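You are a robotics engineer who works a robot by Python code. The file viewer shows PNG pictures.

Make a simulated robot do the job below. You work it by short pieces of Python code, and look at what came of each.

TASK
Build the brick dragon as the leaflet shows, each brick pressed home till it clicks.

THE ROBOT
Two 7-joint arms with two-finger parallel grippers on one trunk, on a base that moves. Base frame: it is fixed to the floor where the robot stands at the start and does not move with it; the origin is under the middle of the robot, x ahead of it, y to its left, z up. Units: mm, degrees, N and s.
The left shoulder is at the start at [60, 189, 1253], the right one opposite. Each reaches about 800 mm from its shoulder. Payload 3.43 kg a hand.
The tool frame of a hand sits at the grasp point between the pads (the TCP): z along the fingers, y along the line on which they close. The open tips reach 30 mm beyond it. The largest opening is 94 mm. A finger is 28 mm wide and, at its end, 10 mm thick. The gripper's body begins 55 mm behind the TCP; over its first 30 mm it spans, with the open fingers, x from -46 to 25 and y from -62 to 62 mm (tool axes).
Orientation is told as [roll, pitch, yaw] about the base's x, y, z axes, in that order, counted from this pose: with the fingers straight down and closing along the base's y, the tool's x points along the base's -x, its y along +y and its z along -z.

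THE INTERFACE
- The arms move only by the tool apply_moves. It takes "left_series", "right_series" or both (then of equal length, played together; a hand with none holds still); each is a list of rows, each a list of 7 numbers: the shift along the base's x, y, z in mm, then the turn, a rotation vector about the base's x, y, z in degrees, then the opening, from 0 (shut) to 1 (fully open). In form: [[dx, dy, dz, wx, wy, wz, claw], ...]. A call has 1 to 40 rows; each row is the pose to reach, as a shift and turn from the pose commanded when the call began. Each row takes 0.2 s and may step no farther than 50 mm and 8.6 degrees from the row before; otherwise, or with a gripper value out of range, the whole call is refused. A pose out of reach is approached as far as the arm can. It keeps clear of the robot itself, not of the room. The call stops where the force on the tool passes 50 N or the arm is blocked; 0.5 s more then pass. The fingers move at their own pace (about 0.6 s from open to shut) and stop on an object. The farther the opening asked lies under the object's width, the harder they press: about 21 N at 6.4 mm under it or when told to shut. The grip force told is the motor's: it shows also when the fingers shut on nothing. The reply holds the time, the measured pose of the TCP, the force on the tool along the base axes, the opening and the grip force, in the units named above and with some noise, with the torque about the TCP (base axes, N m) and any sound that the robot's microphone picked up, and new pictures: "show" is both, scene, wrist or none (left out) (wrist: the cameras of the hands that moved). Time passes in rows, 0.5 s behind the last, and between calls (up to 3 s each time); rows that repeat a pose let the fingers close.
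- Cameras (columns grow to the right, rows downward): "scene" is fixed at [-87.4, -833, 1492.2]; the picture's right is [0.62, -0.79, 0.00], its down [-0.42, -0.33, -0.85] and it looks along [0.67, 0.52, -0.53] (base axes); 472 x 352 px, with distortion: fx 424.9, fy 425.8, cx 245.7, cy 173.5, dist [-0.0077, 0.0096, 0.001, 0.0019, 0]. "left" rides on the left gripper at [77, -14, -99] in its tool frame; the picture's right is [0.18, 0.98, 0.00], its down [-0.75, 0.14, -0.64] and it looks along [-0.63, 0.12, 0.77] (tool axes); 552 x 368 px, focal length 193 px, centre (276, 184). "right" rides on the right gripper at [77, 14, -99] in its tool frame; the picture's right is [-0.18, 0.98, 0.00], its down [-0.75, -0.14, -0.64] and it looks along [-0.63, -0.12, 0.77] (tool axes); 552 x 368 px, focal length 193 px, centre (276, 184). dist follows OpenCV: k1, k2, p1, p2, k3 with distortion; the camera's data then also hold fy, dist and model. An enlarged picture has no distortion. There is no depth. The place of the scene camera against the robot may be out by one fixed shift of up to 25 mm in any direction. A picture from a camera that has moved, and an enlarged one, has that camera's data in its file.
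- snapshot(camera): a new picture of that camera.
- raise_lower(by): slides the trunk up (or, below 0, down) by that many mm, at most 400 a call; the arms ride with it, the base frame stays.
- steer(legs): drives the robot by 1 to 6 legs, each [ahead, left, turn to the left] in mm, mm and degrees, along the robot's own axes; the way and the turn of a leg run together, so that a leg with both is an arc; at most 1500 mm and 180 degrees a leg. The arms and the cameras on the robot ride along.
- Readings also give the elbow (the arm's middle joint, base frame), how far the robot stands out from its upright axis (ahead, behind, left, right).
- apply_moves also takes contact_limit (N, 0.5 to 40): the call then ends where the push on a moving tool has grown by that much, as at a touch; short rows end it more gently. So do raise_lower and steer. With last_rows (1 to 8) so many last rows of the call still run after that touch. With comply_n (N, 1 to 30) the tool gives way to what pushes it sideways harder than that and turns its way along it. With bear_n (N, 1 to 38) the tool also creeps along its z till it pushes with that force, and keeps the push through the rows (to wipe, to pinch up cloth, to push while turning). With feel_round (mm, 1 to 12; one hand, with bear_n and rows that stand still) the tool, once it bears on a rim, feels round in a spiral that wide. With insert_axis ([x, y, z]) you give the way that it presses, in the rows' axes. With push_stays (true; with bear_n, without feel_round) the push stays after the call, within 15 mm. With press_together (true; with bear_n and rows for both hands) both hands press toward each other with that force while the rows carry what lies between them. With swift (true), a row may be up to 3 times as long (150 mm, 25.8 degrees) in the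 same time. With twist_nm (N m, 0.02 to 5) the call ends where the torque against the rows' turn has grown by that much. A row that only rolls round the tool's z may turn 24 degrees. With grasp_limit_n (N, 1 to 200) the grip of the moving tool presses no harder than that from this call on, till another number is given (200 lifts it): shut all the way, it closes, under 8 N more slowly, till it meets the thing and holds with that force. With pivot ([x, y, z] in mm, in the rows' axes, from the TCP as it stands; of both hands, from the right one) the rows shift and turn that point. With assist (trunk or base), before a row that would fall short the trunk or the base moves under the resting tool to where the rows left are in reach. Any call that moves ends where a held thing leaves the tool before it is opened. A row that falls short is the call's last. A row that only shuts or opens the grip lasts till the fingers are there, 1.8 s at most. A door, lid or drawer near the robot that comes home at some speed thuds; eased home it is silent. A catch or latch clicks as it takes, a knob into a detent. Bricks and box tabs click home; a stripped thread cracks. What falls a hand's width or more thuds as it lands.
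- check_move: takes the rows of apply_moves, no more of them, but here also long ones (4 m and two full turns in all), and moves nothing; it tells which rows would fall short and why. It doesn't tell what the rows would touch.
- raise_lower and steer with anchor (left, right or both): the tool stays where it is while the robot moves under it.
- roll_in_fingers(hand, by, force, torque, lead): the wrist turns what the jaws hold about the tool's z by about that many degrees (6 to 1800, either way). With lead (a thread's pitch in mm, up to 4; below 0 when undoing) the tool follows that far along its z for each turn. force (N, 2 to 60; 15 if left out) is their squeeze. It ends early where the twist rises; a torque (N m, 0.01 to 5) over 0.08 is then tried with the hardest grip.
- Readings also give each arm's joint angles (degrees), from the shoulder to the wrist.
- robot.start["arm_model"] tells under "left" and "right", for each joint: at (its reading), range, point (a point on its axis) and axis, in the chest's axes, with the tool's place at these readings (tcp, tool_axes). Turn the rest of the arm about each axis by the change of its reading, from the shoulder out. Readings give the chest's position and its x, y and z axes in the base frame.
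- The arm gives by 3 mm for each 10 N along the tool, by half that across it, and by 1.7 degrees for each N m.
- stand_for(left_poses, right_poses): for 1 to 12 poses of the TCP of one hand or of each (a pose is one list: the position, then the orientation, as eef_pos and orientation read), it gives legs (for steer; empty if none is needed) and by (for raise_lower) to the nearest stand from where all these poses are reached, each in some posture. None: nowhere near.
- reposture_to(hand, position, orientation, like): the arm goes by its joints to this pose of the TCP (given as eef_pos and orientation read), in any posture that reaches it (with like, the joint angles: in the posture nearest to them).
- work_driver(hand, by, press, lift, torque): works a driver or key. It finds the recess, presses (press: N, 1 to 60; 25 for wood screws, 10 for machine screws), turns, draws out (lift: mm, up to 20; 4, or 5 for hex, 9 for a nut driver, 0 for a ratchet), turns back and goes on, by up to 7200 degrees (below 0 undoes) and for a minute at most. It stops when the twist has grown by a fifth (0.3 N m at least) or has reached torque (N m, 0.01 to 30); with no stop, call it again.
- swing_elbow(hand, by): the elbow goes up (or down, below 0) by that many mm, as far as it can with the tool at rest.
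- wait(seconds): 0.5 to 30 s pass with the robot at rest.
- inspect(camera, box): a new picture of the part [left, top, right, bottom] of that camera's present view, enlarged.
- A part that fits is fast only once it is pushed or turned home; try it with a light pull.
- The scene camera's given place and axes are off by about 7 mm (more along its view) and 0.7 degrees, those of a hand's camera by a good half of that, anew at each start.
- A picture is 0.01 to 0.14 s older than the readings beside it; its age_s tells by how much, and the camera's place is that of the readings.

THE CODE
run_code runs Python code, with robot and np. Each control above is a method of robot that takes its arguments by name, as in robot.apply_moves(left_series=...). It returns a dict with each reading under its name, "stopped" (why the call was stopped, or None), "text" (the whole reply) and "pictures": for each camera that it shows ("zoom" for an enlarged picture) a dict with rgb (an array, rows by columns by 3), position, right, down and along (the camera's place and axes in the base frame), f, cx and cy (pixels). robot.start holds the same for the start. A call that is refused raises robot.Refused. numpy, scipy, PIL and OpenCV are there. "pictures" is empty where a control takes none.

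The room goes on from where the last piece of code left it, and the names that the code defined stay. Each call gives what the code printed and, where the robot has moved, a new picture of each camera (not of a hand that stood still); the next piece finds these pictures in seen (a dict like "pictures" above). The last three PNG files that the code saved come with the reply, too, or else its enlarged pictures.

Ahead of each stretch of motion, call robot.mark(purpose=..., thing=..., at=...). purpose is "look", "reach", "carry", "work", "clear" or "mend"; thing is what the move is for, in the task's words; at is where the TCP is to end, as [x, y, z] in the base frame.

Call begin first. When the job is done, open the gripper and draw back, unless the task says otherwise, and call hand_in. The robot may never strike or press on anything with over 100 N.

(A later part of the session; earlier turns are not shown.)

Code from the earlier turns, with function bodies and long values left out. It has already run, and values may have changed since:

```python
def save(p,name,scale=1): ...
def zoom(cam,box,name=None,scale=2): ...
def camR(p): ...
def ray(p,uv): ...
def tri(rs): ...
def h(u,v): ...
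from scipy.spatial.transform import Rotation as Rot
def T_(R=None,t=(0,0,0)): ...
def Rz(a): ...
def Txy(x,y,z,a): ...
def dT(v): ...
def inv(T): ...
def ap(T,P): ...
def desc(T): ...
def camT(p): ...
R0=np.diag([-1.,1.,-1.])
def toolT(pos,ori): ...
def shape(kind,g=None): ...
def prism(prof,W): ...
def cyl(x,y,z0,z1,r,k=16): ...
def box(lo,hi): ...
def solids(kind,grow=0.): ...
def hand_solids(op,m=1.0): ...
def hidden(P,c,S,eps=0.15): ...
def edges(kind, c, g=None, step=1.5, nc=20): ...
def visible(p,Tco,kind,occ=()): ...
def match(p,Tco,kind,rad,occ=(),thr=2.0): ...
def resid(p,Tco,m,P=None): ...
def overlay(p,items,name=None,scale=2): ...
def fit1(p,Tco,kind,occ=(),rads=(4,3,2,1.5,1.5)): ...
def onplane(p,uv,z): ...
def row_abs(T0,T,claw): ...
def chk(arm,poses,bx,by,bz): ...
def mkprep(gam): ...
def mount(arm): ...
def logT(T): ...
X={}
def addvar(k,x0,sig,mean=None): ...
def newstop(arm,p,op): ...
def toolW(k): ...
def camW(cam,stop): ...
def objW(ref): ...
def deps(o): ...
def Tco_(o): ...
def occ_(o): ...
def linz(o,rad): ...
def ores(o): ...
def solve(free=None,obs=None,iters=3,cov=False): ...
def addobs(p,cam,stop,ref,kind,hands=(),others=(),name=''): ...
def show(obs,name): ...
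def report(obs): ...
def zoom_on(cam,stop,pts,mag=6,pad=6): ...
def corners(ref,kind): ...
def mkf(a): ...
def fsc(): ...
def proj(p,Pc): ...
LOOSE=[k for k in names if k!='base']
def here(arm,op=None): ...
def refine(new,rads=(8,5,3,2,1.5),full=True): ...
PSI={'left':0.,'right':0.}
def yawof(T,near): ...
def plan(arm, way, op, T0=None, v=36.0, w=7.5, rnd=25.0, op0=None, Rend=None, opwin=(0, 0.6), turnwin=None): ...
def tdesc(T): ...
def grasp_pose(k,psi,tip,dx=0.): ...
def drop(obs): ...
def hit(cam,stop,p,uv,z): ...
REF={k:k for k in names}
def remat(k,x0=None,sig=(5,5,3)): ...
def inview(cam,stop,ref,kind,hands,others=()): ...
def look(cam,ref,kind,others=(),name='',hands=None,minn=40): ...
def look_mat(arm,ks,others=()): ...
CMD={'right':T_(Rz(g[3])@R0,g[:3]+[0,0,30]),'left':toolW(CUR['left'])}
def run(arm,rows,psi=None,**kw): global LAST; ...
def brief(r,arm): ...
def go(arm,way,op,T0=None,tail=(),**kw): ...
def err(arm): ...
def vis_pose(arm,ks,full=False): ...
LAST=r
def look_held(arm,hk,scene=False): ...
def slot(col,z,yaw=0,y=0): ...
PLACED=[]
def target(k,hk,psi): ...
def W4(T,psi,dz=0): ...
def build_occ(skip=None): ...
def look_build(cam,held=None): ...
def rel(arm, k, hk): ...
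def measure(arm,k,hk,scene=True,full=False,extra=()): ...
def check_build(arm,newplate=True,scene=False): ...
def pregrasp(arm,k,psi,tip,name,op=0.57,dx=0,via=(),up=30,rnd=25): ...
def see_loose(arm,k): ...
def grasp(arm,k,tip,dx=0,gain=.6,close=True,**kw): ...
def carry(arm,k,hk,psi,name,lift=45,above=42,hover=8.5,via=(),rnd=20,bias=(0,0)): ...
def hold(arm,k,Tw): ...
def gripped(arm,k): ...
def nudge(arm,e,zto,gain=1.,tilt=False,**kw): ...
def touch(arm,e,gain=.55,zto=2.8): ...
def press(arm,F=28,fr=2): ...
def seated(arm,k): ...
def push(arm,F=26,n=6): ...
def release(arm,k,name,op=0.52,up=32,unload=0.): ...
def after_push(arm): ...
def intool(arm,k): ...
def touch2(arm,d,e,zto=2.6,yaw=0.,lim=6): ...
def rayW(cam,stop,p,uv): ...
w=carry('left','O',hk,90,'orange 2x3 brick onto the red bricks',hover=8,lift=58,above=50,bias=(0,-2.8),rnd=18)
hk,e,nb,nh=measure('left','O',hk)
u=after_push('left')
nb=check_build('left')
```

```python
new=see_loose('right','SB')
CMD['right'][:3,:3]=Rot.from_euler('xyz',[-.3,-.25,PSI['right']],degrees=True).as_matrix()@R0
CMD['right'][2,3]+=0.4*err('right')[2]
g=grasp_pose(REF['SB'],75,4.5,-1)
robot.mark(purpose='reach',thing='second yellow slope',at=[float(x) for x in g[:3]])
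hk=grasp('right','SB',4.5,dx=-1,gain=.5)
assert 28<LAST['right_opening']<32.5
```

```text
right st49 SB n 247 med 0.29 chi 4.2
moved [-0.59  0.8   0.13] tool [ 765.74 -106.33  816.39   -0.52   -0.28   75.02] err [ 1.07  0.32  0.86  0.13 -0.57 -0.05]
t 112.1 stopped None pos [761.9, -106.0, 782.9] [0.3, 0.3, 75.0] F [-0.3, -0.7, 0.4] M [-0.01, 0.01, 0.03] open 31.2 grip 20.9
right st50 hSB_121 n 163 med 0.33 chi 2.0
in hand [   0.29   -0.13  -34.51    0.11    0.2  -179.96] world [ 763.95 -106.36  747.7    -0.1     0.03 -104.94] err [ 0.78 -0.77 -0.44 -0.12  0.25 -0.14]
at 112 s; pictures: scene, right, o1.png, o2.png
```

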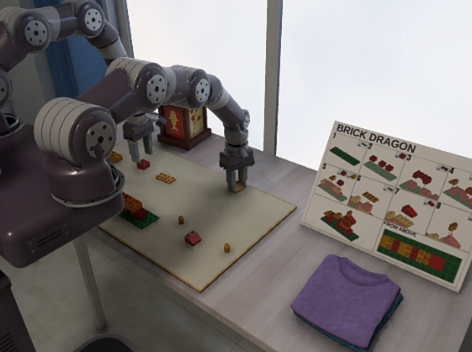

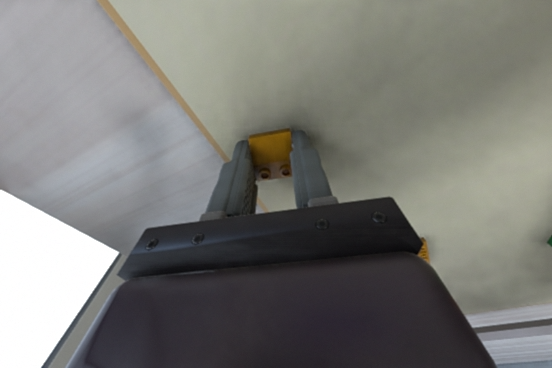

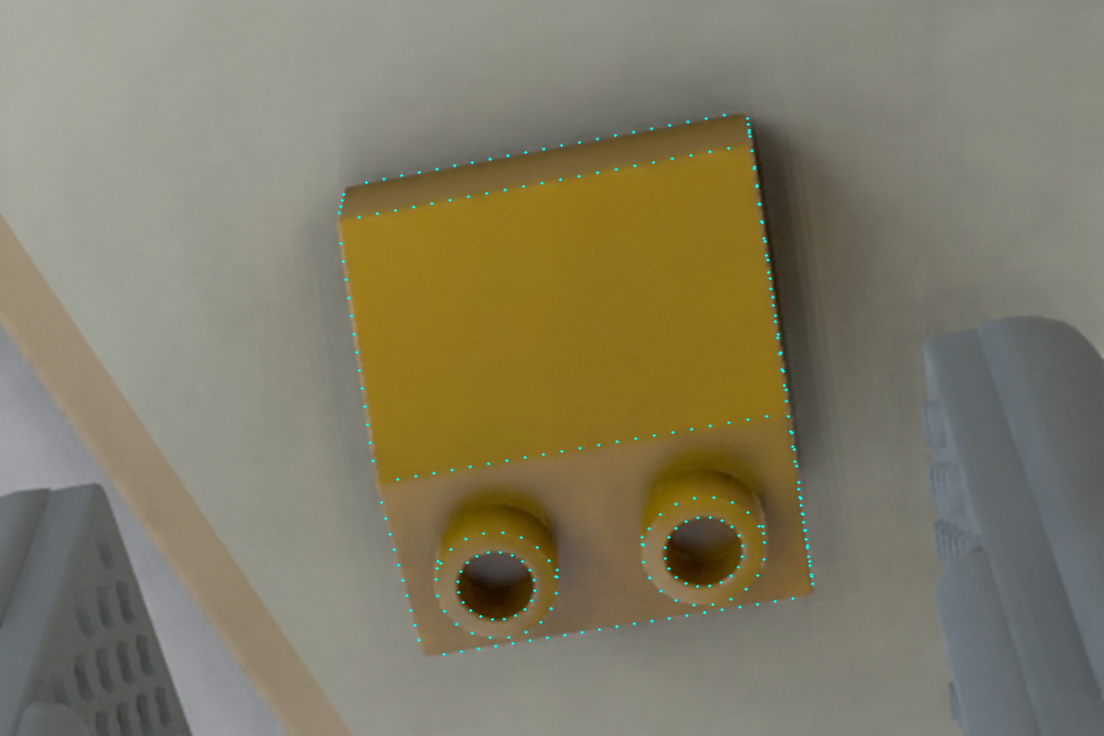

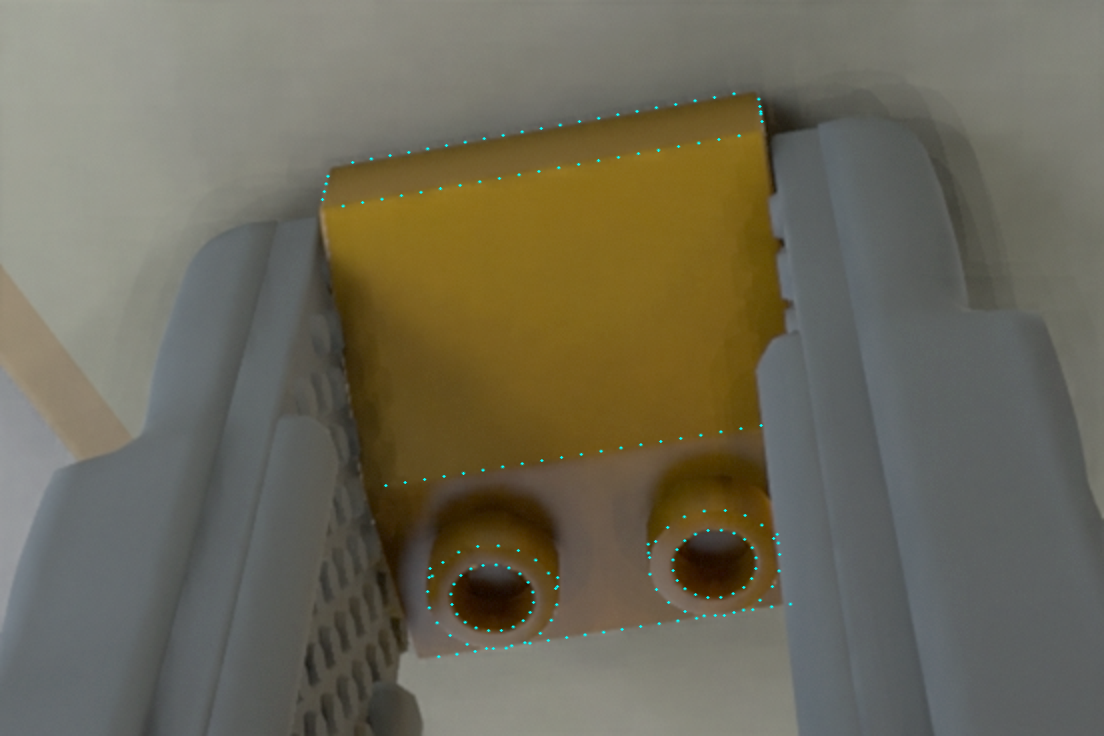

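```python
LOOSE.remove('SB')
w=carry('right','SB',hk,-90,'second yellow slope onto the arch',hover=7.5,lift=62,above=34,rnd=20)
hk,e,nb,nh=measure('right','SB',hk,extra=['H1','P','X1'])
```

```text
t 118.2 stopped None pos [479.8, 99.4, 834.9] [0.1, -0.1, -89.3] F [0.0, 0.2, 0.2] M [-0.01, -0.02, -0.01] open 31.2 grip 20.9
   joints [-50.7, 35.5, 47.0, 79.2, -0.6, 18.2, 140.6]
right st51 base n 407 med 0.21 chi 3.7
right st51 onA n 112 med 0.27 chi 2.9
right st51 onSA n 234 med 0.27 chi 4.5
right st51 onO n 184 med 0.27 chi 1.6
right st51 P n 539 med 0.23 chi 1.4
right st51 hSB_123 n 165 med 0.25 chi 0.7
tool [480.27  98.77 834.48   0.26  -0.19 -89.21] err [ 0.28 -0.96 -0.48 -0.18 -0.26  0.24] slip [-0.05 -0.06  0.02  0.02  0.    0.01] plate [480.26  67.56 -89.41]
brick minus seat [ 0.43 -1.25  7.04 -0.39 -0.13  0.25]
at 118 s; pictures: scene, right, o1.png, o2.png
```

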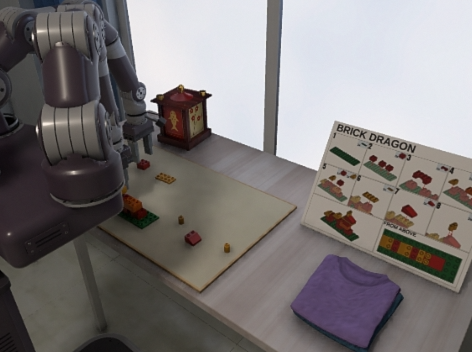

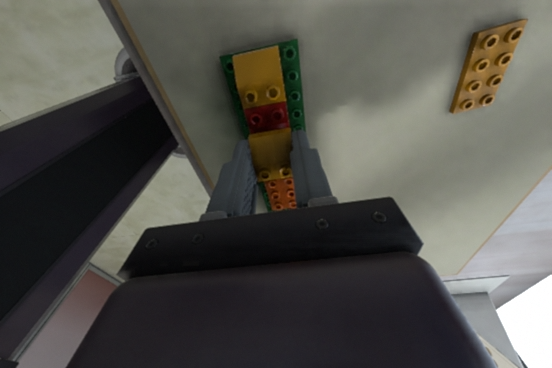

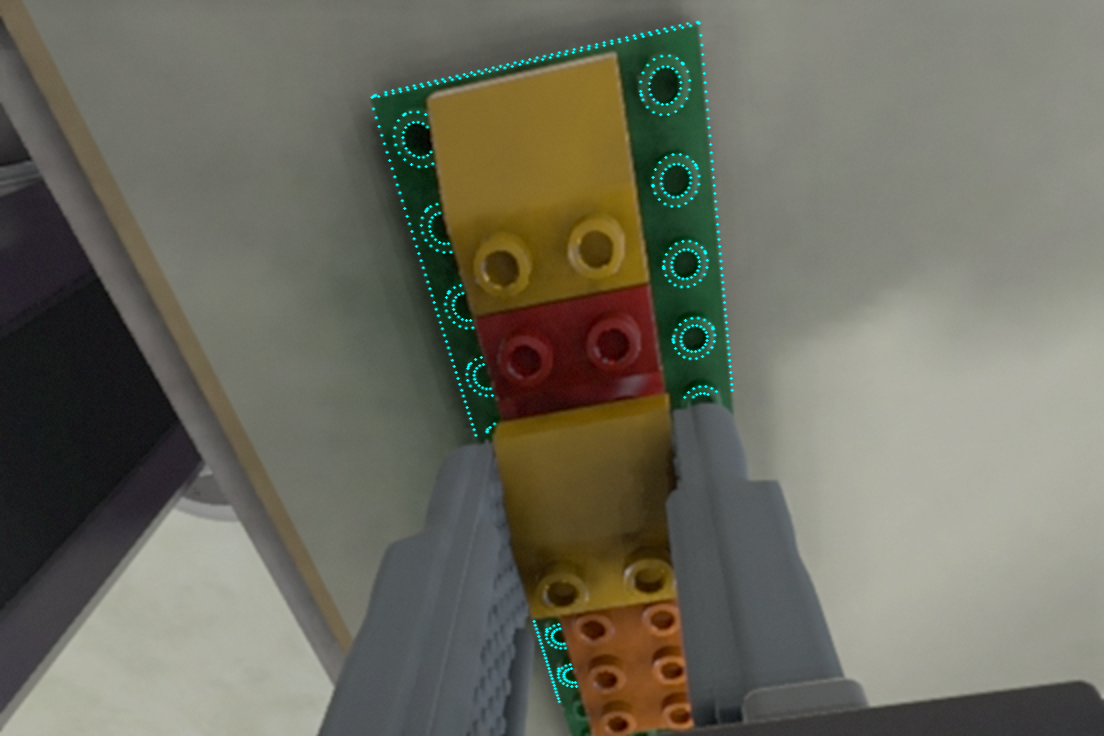

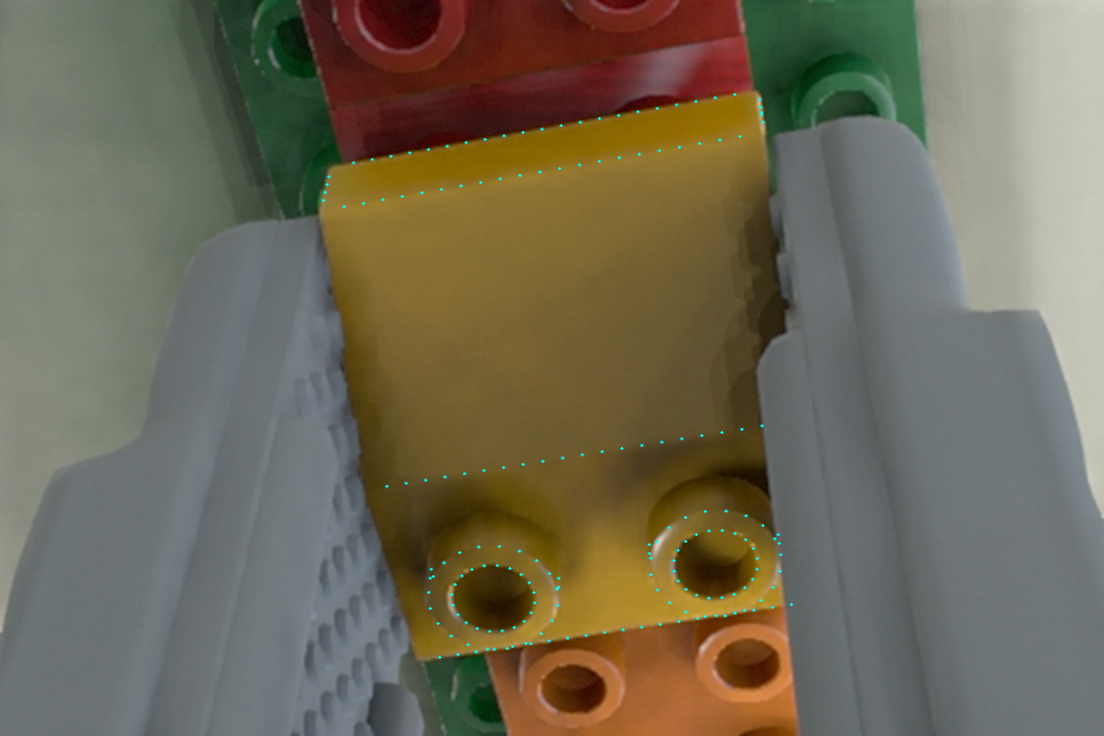

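```python
robot.mark(purpose='work',thing='press the back slope home',at=[float(x) for x in w[:3]])
touch2('right',(-.3,.5),e,yaw=-.15)
hk,e,nb,nh=measure('right','SB',hk)
if e[2]<3.65:
    r=push('right');nb,nh=seated('right','SB')
```

```text
t 119.5 stopped None pos [480.0, 99.8, 831.1] [0.1, -0.1, -89.7] F [1.0, -0.2, 2.5] M [-0.01, -0.03, 0.02] open 31.2 grip 20.4
right st52 base n 402 med 0.24 chi 3.7
right st52 onA n 109 med 0.32 chi 2.9
right st52 onSA n 242 med 0.31 chi 5.3
right st52 onO n 148 med 0.30 chi 2.3
right st52 hSB_125 n 163 med 0.27 chi 1.5
tool [479.92  99.68 830.65   0.15  -0.24 -89.66] err [ 0.23 -0.55  0.12 -0.24 -0.15 -0.06] slip [ 0.   -0.01 -0.01 -0.01  0.01  0.04] plate [480.26  67.56 -89.41]
brick minus seat [ 0.03 -0.37  3.19 -0.46 -0.04 -0.17]
t 120.9 stopped None pos [479.0, 101.6, 827.4] [0.2, 0.0, -89.8] F [-2.9, -4.5, 28.7] M [-0.18, 0.12, 0.01] open 30.8 grip 21.5
   >> left_mean force: [0.04, 0.25, -0.13]
   >> right_mean force: [-1.87, -3.75, 19.25]
   >> heard: click
right st53 P n 537 med 0.24 chi 1.5
right st53 base n 394 med 0.26 chi 3.5
right st53 onA n 131 med 0.23 chi 2.8
right st53 onSA n 237 med 0.29 chi 4.5
right st53 onO n 120 med 0.26 chi 2.2
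right st53 base n 394 med 0.26 chi 3.5
right st53 onA n 131 med 0.23 chi 2.8
right st53 onSA n 237 med 0.29 chi 4.5
right st53 onO n 120 med 0.26 chi 2.2
right st53 SB n 148 med 0.25 chi 0.3
plate [479.87  68.14 -89.43] slid [-0.39  0.57 -0.02] brick vs slot [-0.2  -0.07 -0.16 -0.22  0.17 -0.05] tool [479.52 100.23 826.97   0.24  -0.14 -89.66]
at 121 s; pictures: scene, right, o1.png, o2.png
```

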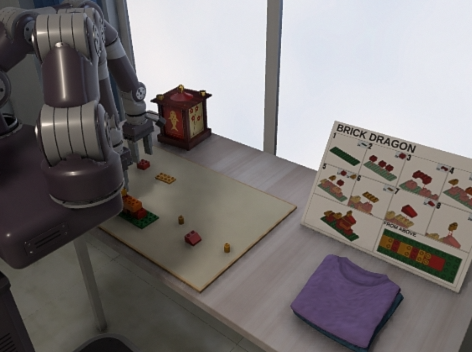

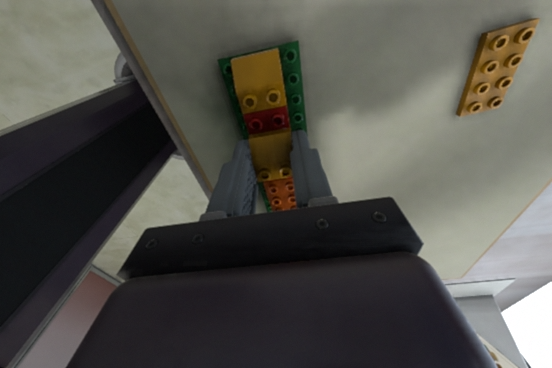

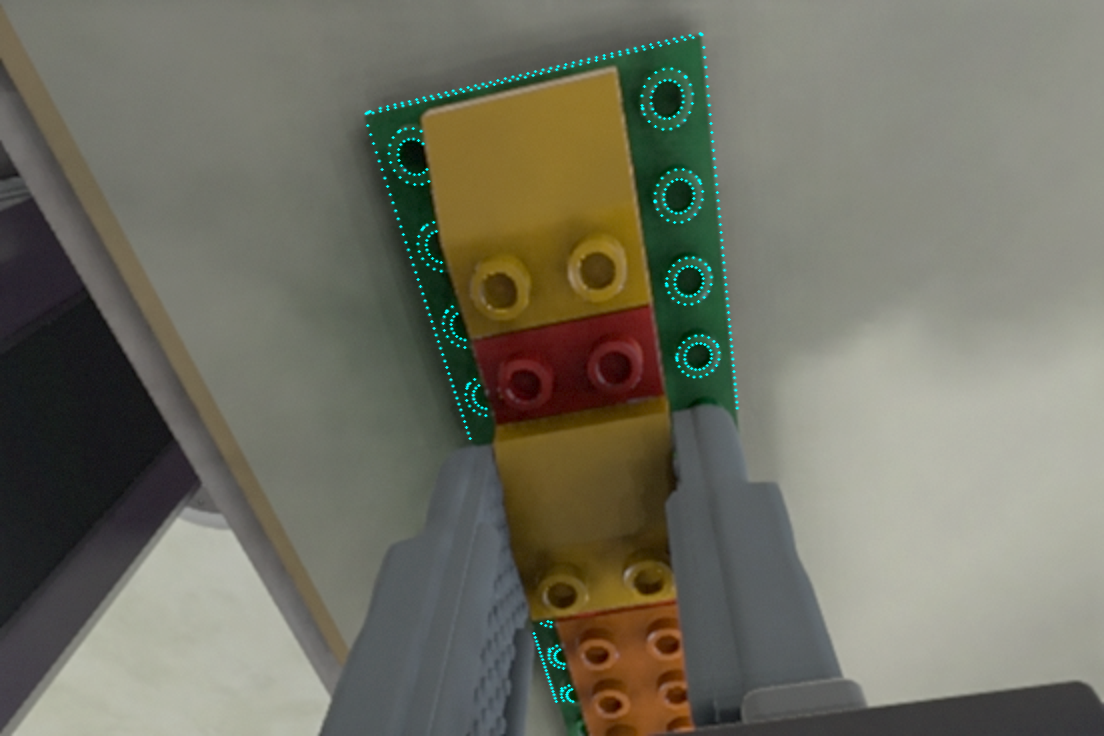

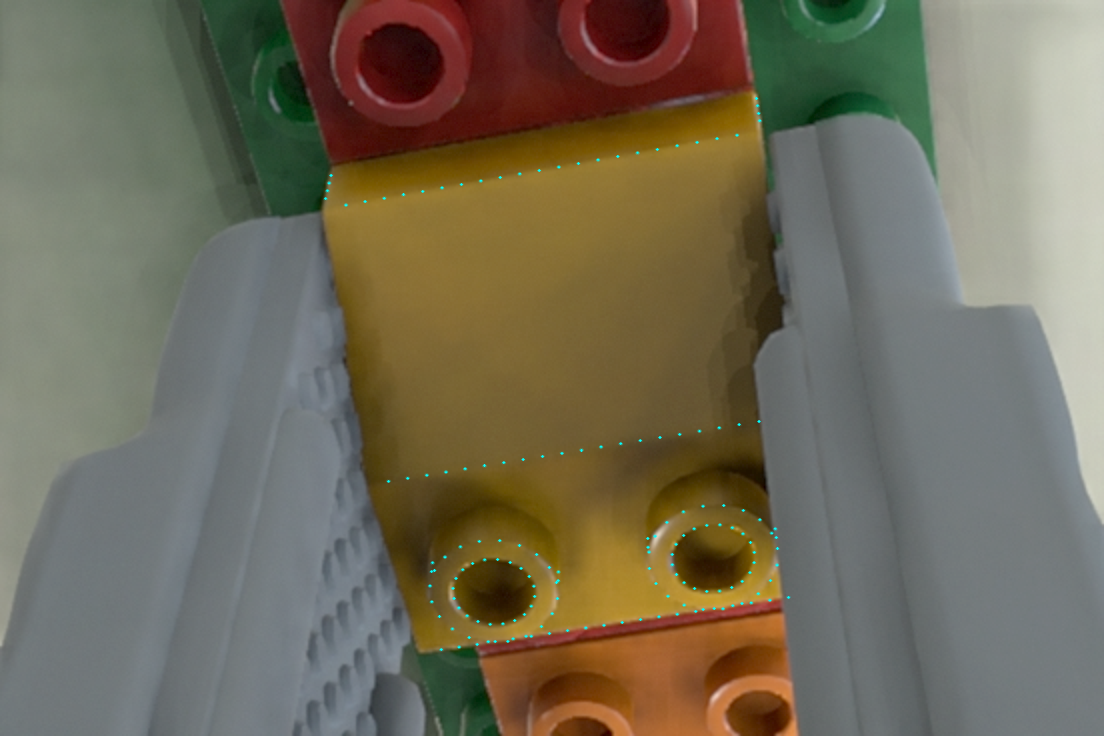

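```python
PLACED.append('SB');u=after_push('right')
release('right','SB','back slope',unload=u,up=32)
nb=check_build('right');show([nb[-1]],'o2.png')
CMD['right'][2,3]+=0.7*err('right')[2]
for way in ([[472,44,905,.6],[472,44,872,.6]],[[493,44,905,.6],[493,44,872,.6]]):
    rows,_=plan('right',way,.2,T0=CMD['right']);print(len(rows),robot.check_move(right_series=rows)['text'])
```

```text
t 123.3 stopped None pos [479.3, 99.8, 856.8] [0.1, -0.1, -89.8] F [-0.2, -0.2, -0.4] M [-0.03, 0.03, -0.01] open 49.0 grip 0.0
right st54 P n 544 med 0.21 chi 1.2
right st54 base n 921 med 0.21 chi 4.0
right st54 onA n 160 med 0.28 chi 2.9
right st54 onSA n 240 med 0.30 chi 4.2
right st54 onO n 363 med 0.32 chi 4.1
right st54 onSB n 208 med 0.44 chi 3.5
plate [480.07  68.36 -89.45] err [ 0.17 -1.48 -0.87 -0.35 -0.18 -0.14]
16 every row is in reach
16 every row is in reach
at 123 s; pictures: scene, right, o2.png
```

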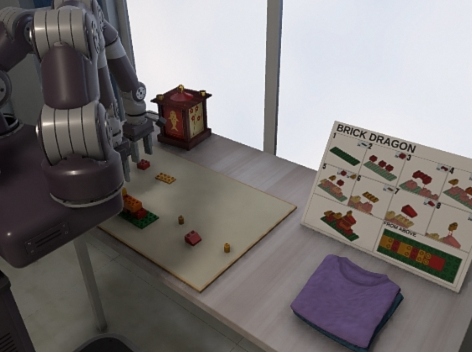

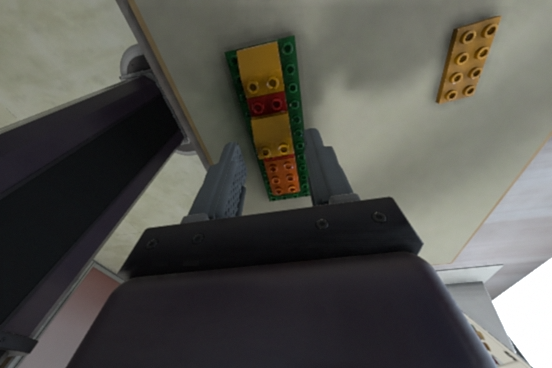

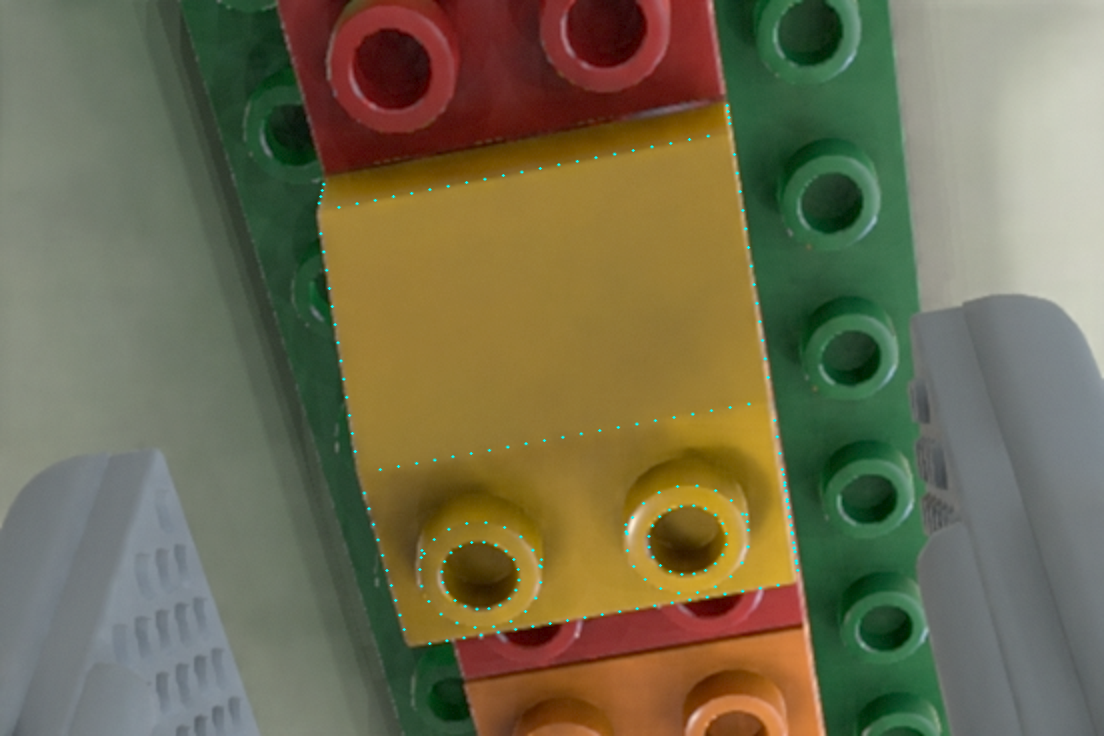

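```python
new=pregrasp('right','H2',0.6,4.5,'first yellow round brick (horn)',op=0.4,up=33)
new=see_loose('left','R2')
g=grasp_pose(REF['R2'],99,4.5)
robot.mark(purpose='reach',thing='fourth red 2x2 brick',at=[float(x) for x in g[:3]])
hk=grasp('left','R2',4.8,gain=.5)
assert 28<LAST['left_opening']<32.5
LOOSE.remove('R2')
```

```text
16 rows
t 127.1 stopped None pos [529.0, -268.9, 816.5] [-0.1, 0.1, 0.6] F [1.1, -0.2, 0.2] M [0.04, 0.03, 0.01] open 37.5 grip 0.1
   joints [15.6, 31.7, 51.0, 93.8, -1.8, 3.6, -14.5] chest [183.9, -0.2, 1167.5]
right st55 H2 n 146 med 0.41 chi 3.4
right st55 H1 n 127 med 0.46 chi 2.8
right st55 X1 n 242 med 0.26 chi 2.6
moved [ 0.12 -0.27 -0.  ] tool [ 528.66 -270.59  816.      0.02    0.18    0.75] err [-0.98 -3.04  0.35  0.02  0.18  0.15]
left st56 R2 n 309 med 0.29 chi 3.1
left st56 P n 143 med 0.38 chi 2.0
left st56 SH n 53 med 0.13 chi 2.1
moved [ 0.02 -0.03  0.  ] tool [670.46 227.96 815.8   -0.04  -0.03  99.14] err [ 0.58 -1.12  0.14  0.04 -0.04 -0.07]
t 129.4 stopped None pos [668.1, 229.0, 783.4] [0.1, -0.1, 99.2] F [-0.2, -0.6, 1.8] M [-0.06, 0.0, -0.03] open 31.1 grip 21.2
left st57 P n 119 med 0.44 chi 2.5
left st57 base n 144 med 0.26 chi 2.5
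left st57 hR2_136 n 222 med 0.26 chi 4.0
in hand [  1.09  -0.13 -34.89  -0.17   0.02  -0.12] world [668.34 229.2  748.13  -0.09  -0.12  98.94] err [-1.16 -1.62  0.06  0.12  0.1   0.01]
at 129 s; pictures: scene, right, left, o1.png, o2.png
```

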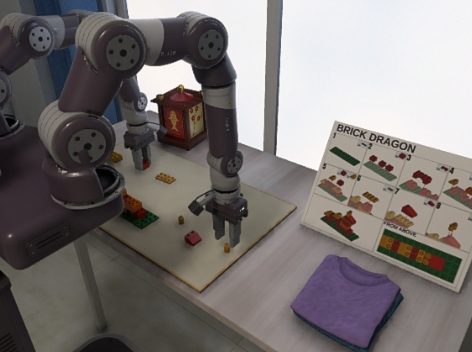

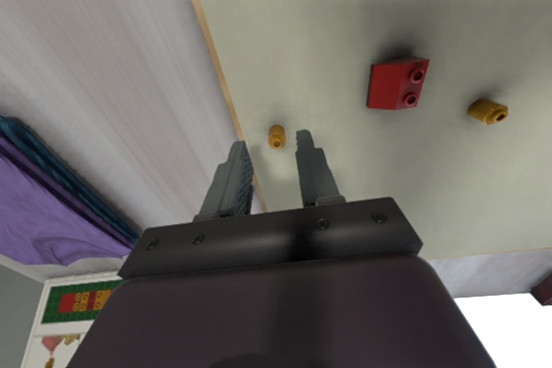

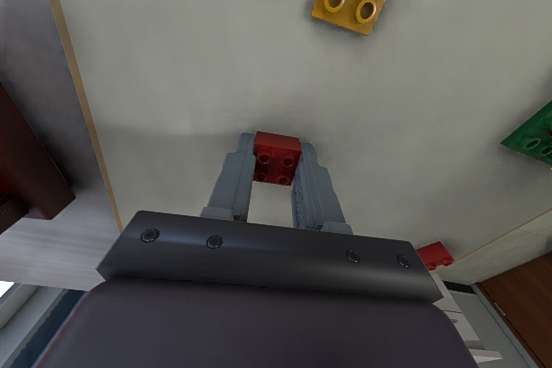

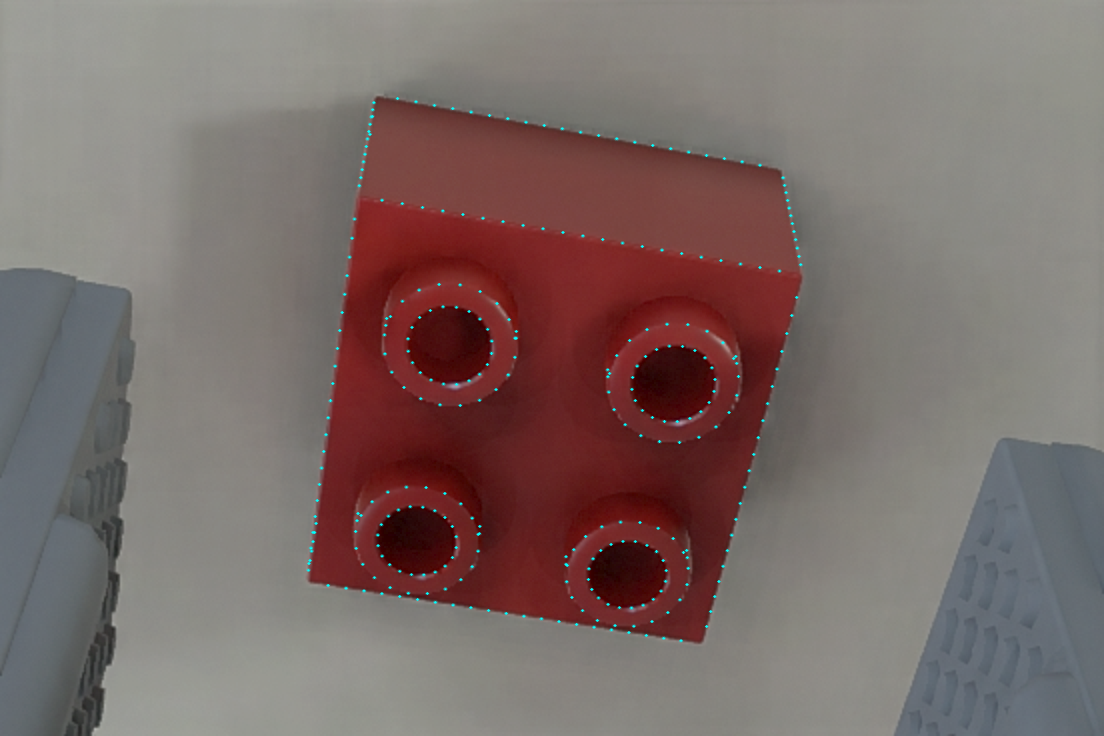

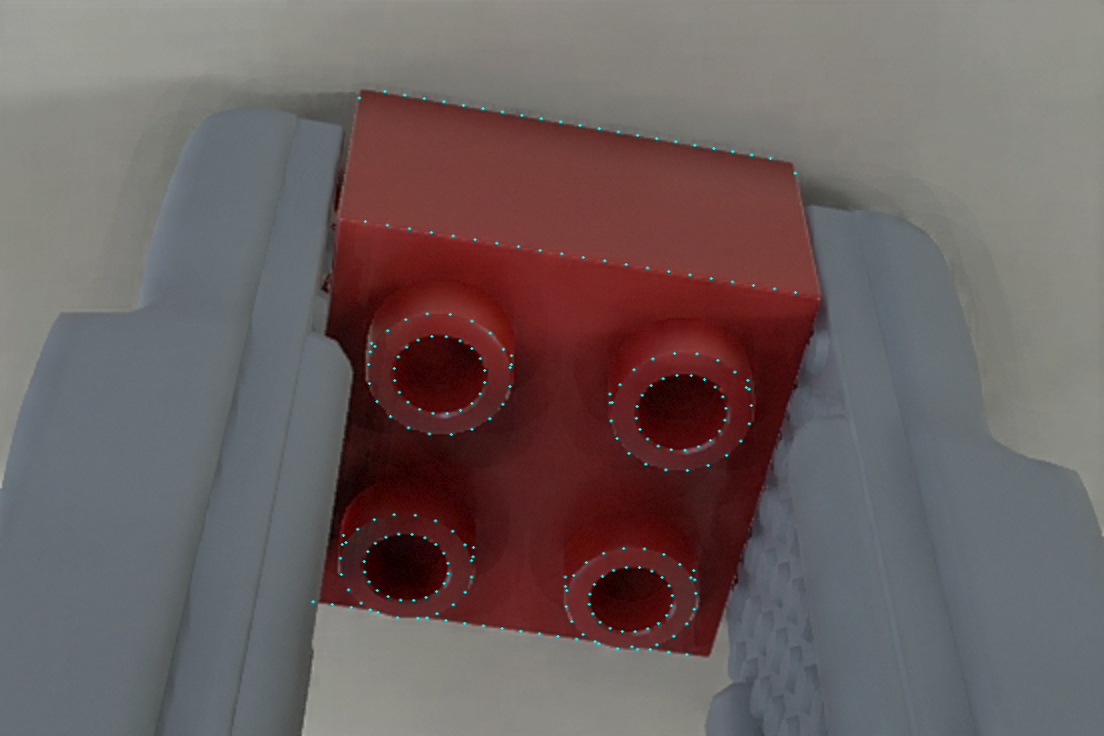

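```python
w=carry('left','R2',hk,90,'fourth red 2x2 brick onto the orange brick',hover=7.5,lift=72,above=44,rnd=20,bias=(.3,.5))
hk,e,nb,nh=measure('left','R2',hk,extra=['H1','P'])
```

```text
t 133.3 stopped None pos [479.8, 34.3, 835.2] [0.0, -0.3, 90.8] F [0.2, 0.2, -0.4] M [-0.01, 0.01, 0.01] open 31.1 grip 20.8
   joints [-33.1, 39.1, 32.6, 111.3, 4.5, -2.9, 119.4]
left st58 base n 656 med 0.19 chi 3.7
left st58 onR4 n 153 med 0.34 chi 3.4
left st58 onA n 94 med 0.22 chi 1.0
left st58 P n 508 med 0.39 chi 2.9
left st58 hR2_138 n 223 med 0.31 chi 1.8
tool [479.91  35.03 834.64  -0.02  -0.37  90.72] err [-0.76 -0.73 -0.7   0.37 -0.02  0.05] slip [-0.   -0.    0.08 -0.   -0.01  0.07] plate [480.07  68.36 -89.45]
brick minus seat [-0.34 -0.01  6.88  0.37 -0.19  0.12]
at 133 s; pictures: scene, left, o1.png, o2.png
```

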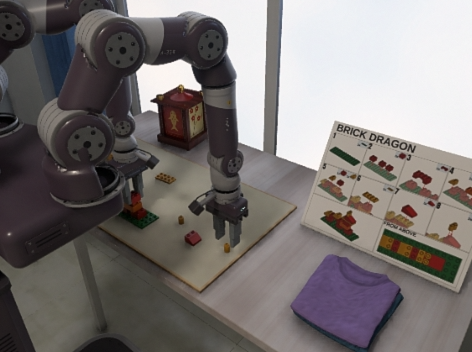

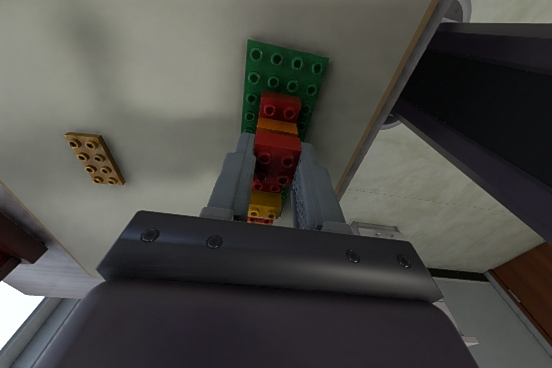

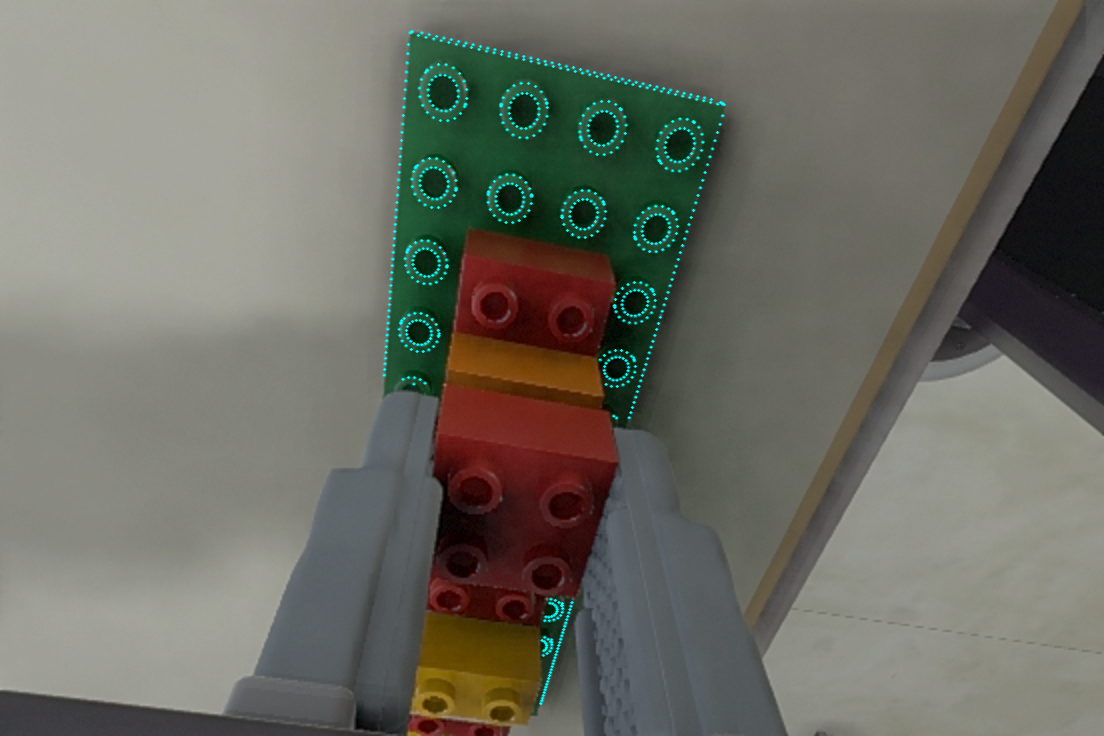

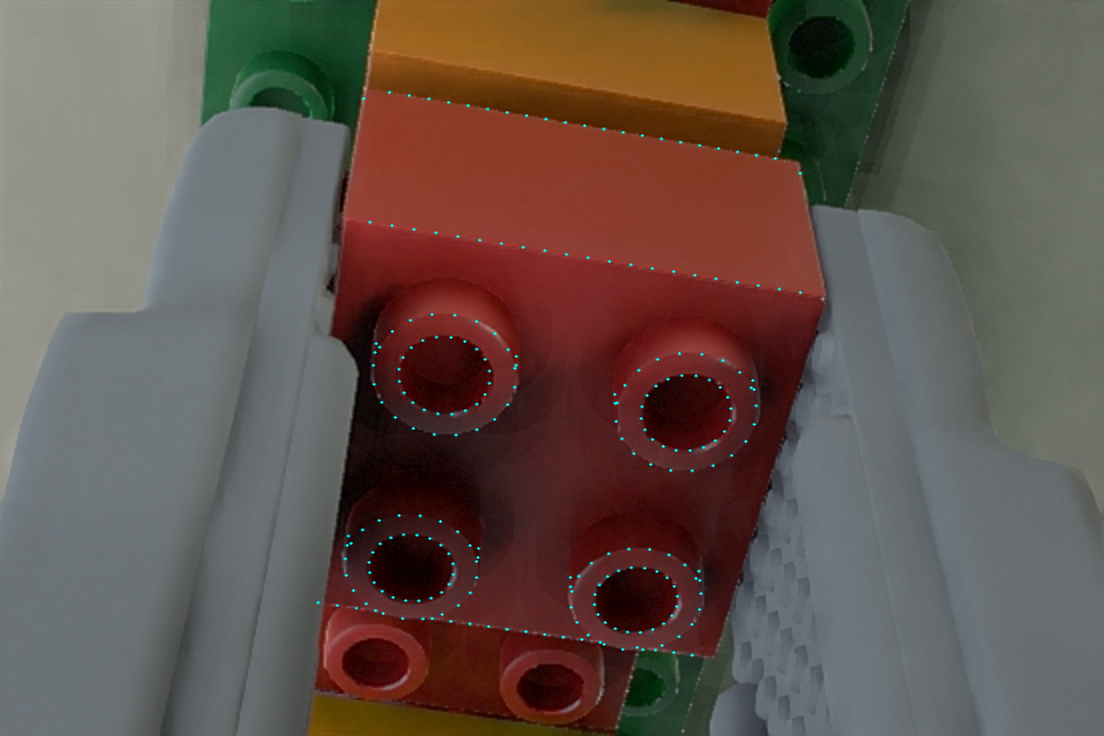

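```python
robot.mark(purpose='work',thing='press the neck brick home',at=[float(x) for x in w[:3]])
touch2('left',(.05,-.15),e,yaw=-.05)
hk,e,nb,nh=measure('left','R2',hk)
if e[2]<3.65:
    r=push('left');nb,nh=seated('left','R2')
```

```text
t 134.6 stopped None pos [480.4, 33.6, 833.1] [0.0, -0.3, 90.7] F [-1.2, 0.0, 3.3] M [0.01, 0.02, -0.01] open 31.1 grip 20.8
left st59 base n 654 med 0.17 chi 3.2
left st59 onR4 n 150 med 0.32 chi 3.2
left st59 onA n 96 med 0.23 chi 0.9
left st59 hR2_140 n 217 med 0.28 chi 1.7
tool [480.62  35.   831.29   0.13  -0.33  90.64] err [-0.09 -0.61  0.22  0.33  0.13  0.02] slip [-0.01  0.01  0.01  0.   -0.02 -0.03] plate [480.07  68.36 -89.45]
brick minus seat [ 0.28 -0.08  3.54  0.35 -0.04  0.  ]
t 135.9 stopped None pos [480.4, 35.4, 828.1] [-0.1, -0.2, 90.7] F [-2.6, 2.1, 26.9] M [0.06, 0.08, 0.08] open 31.1 grip 21.2
   >> left_mean force: [-1.7, 1.62, 18.31]
   >> right_mean force: [-0.04, 0.12, -0.04]
   >> heard: click
left st60 P n 500 med 0.37 chi 2.1
left st60 base n 637 med 0.17 chi 3.5
left st60 onR4 n 174 med 0.44 chi 4.5
left st60 onA n 98 med 0.28 chi 1.3
left st60 base n 637 med 0.17 chi 3.5
left st60 onR4 n 174 med 0.44 chi 4.5
left st60 onA n 98 med 0.29 chi 1.3
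left st60 R2 n 197 med 0.33 chi 0.9
plate [480.52  67.17 -89.13] slid [ 0.45 -1.19  0.31] brick vs slot [-0.9  -0.01 -0.79  0.61  0.87 -0.51] tool [480.64  34.3  827.27  -0.24  -0.27  90.72]
at 136 s; pictures: scene, left, o1.png, o2.png
```

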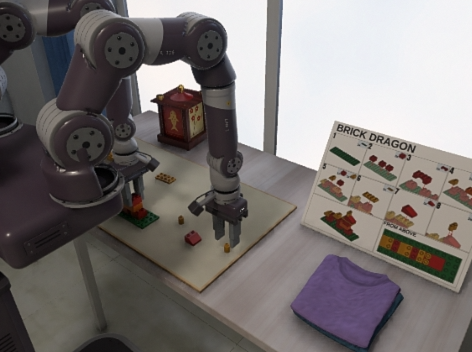

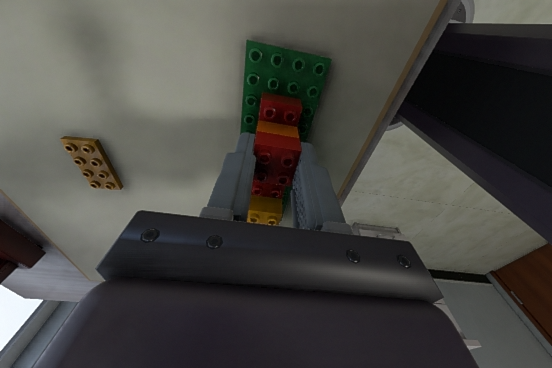

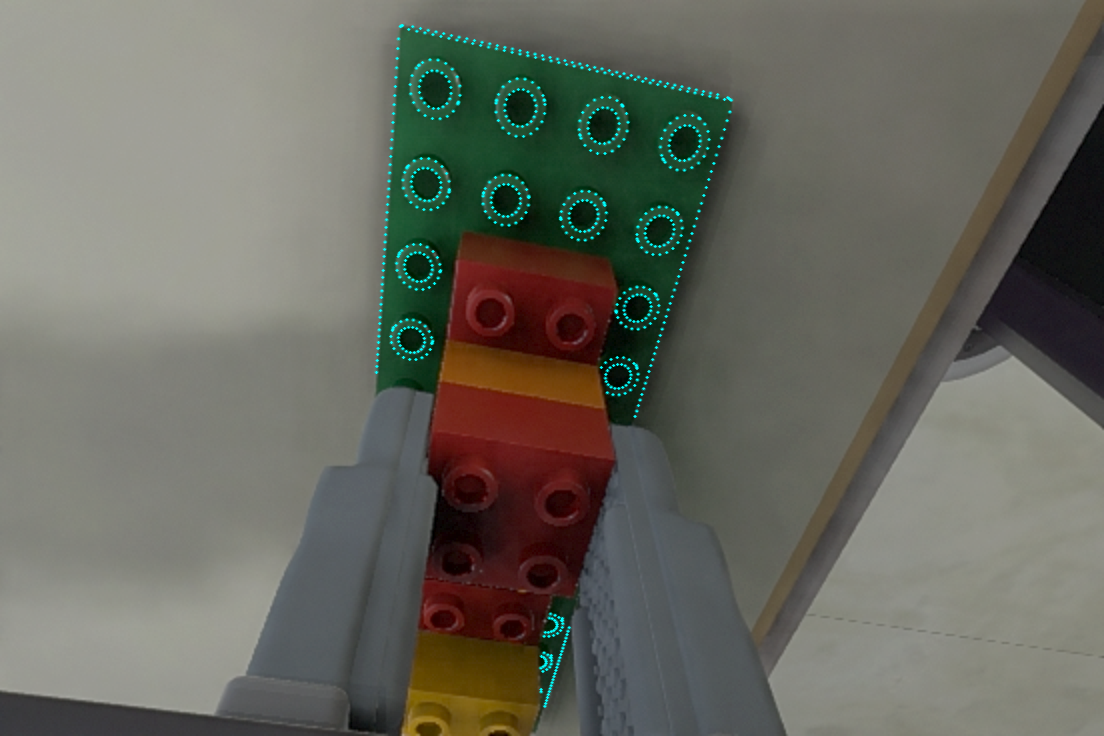

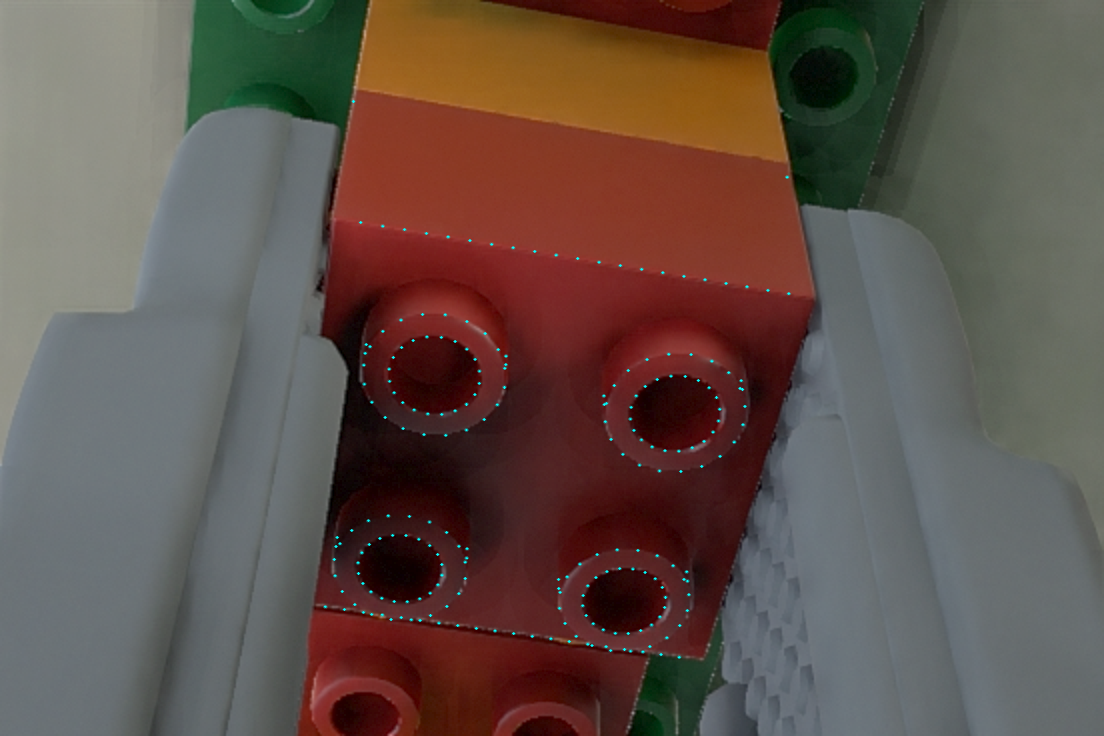

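```python
PLACED.append('R2');u=after_push('left')
release('left','R2','neck brick',unload=u,up=32)
nb=check_build('left');show([nb[-1]],'o2.png')
CMD['left'][2,3]+=0.7*err('left')[2]
new=pregrasp('left','P',95,1.5,'yellow 2x4 plate',up=22)
```

```text
t 138.1 stopped None pos [482.0, 36.9, 860.5] [0.1, -0.1, 90.7] F [0.7, -0.1, -0.4] M [-0.01, -0.01, 0.01] open 49.5 grip 0.1
left st61 P n 503 med 0.38 chi 1.3
left st61 base n 1088 med 0.20 chi 4.2
left st61 onR4 n 151 med 0.36 chi 3.5
left st61 onA n 223 med 0.29 chi 3.0
left st61 onSA n 57 med 0.24 chi 1.8
left st61 onO n 76 med 0.19 chi 2.4
left st61 onSB n 216 med 0.27 chi 5.7
left st61 onR2 n 289 med 0.38 chi 5.8
plate [481.07  67.22 -89.15] err [0.87 0.77 1.12 0.26 0.09 0.13]
9 rows
t 140.3 stopped None pos [665.3, 114.1, 803.2] [0.1, 0.2, 95.0] F [-0.7, -0.4, 0.3] M [-0.01, 0.01, 0.03] open 54.1 grip 0.1
   joints [-10.0, 58.5, 20.0, 80.3, 0.3, 21.0, 104.6] chest [183.8, -1.5, 1168.1]
left st62 P n 551 med 0.25 chi 1.5
moved [-0.19  0.47 -0.13] tool [665.03 114.17 801.98   0.15   0.03  94.89] err [ 0.18  0.56  0.33 -0.04  0.15 -0.22]
at 140 s; pictures: scene, left, o2.png, o1.png
```

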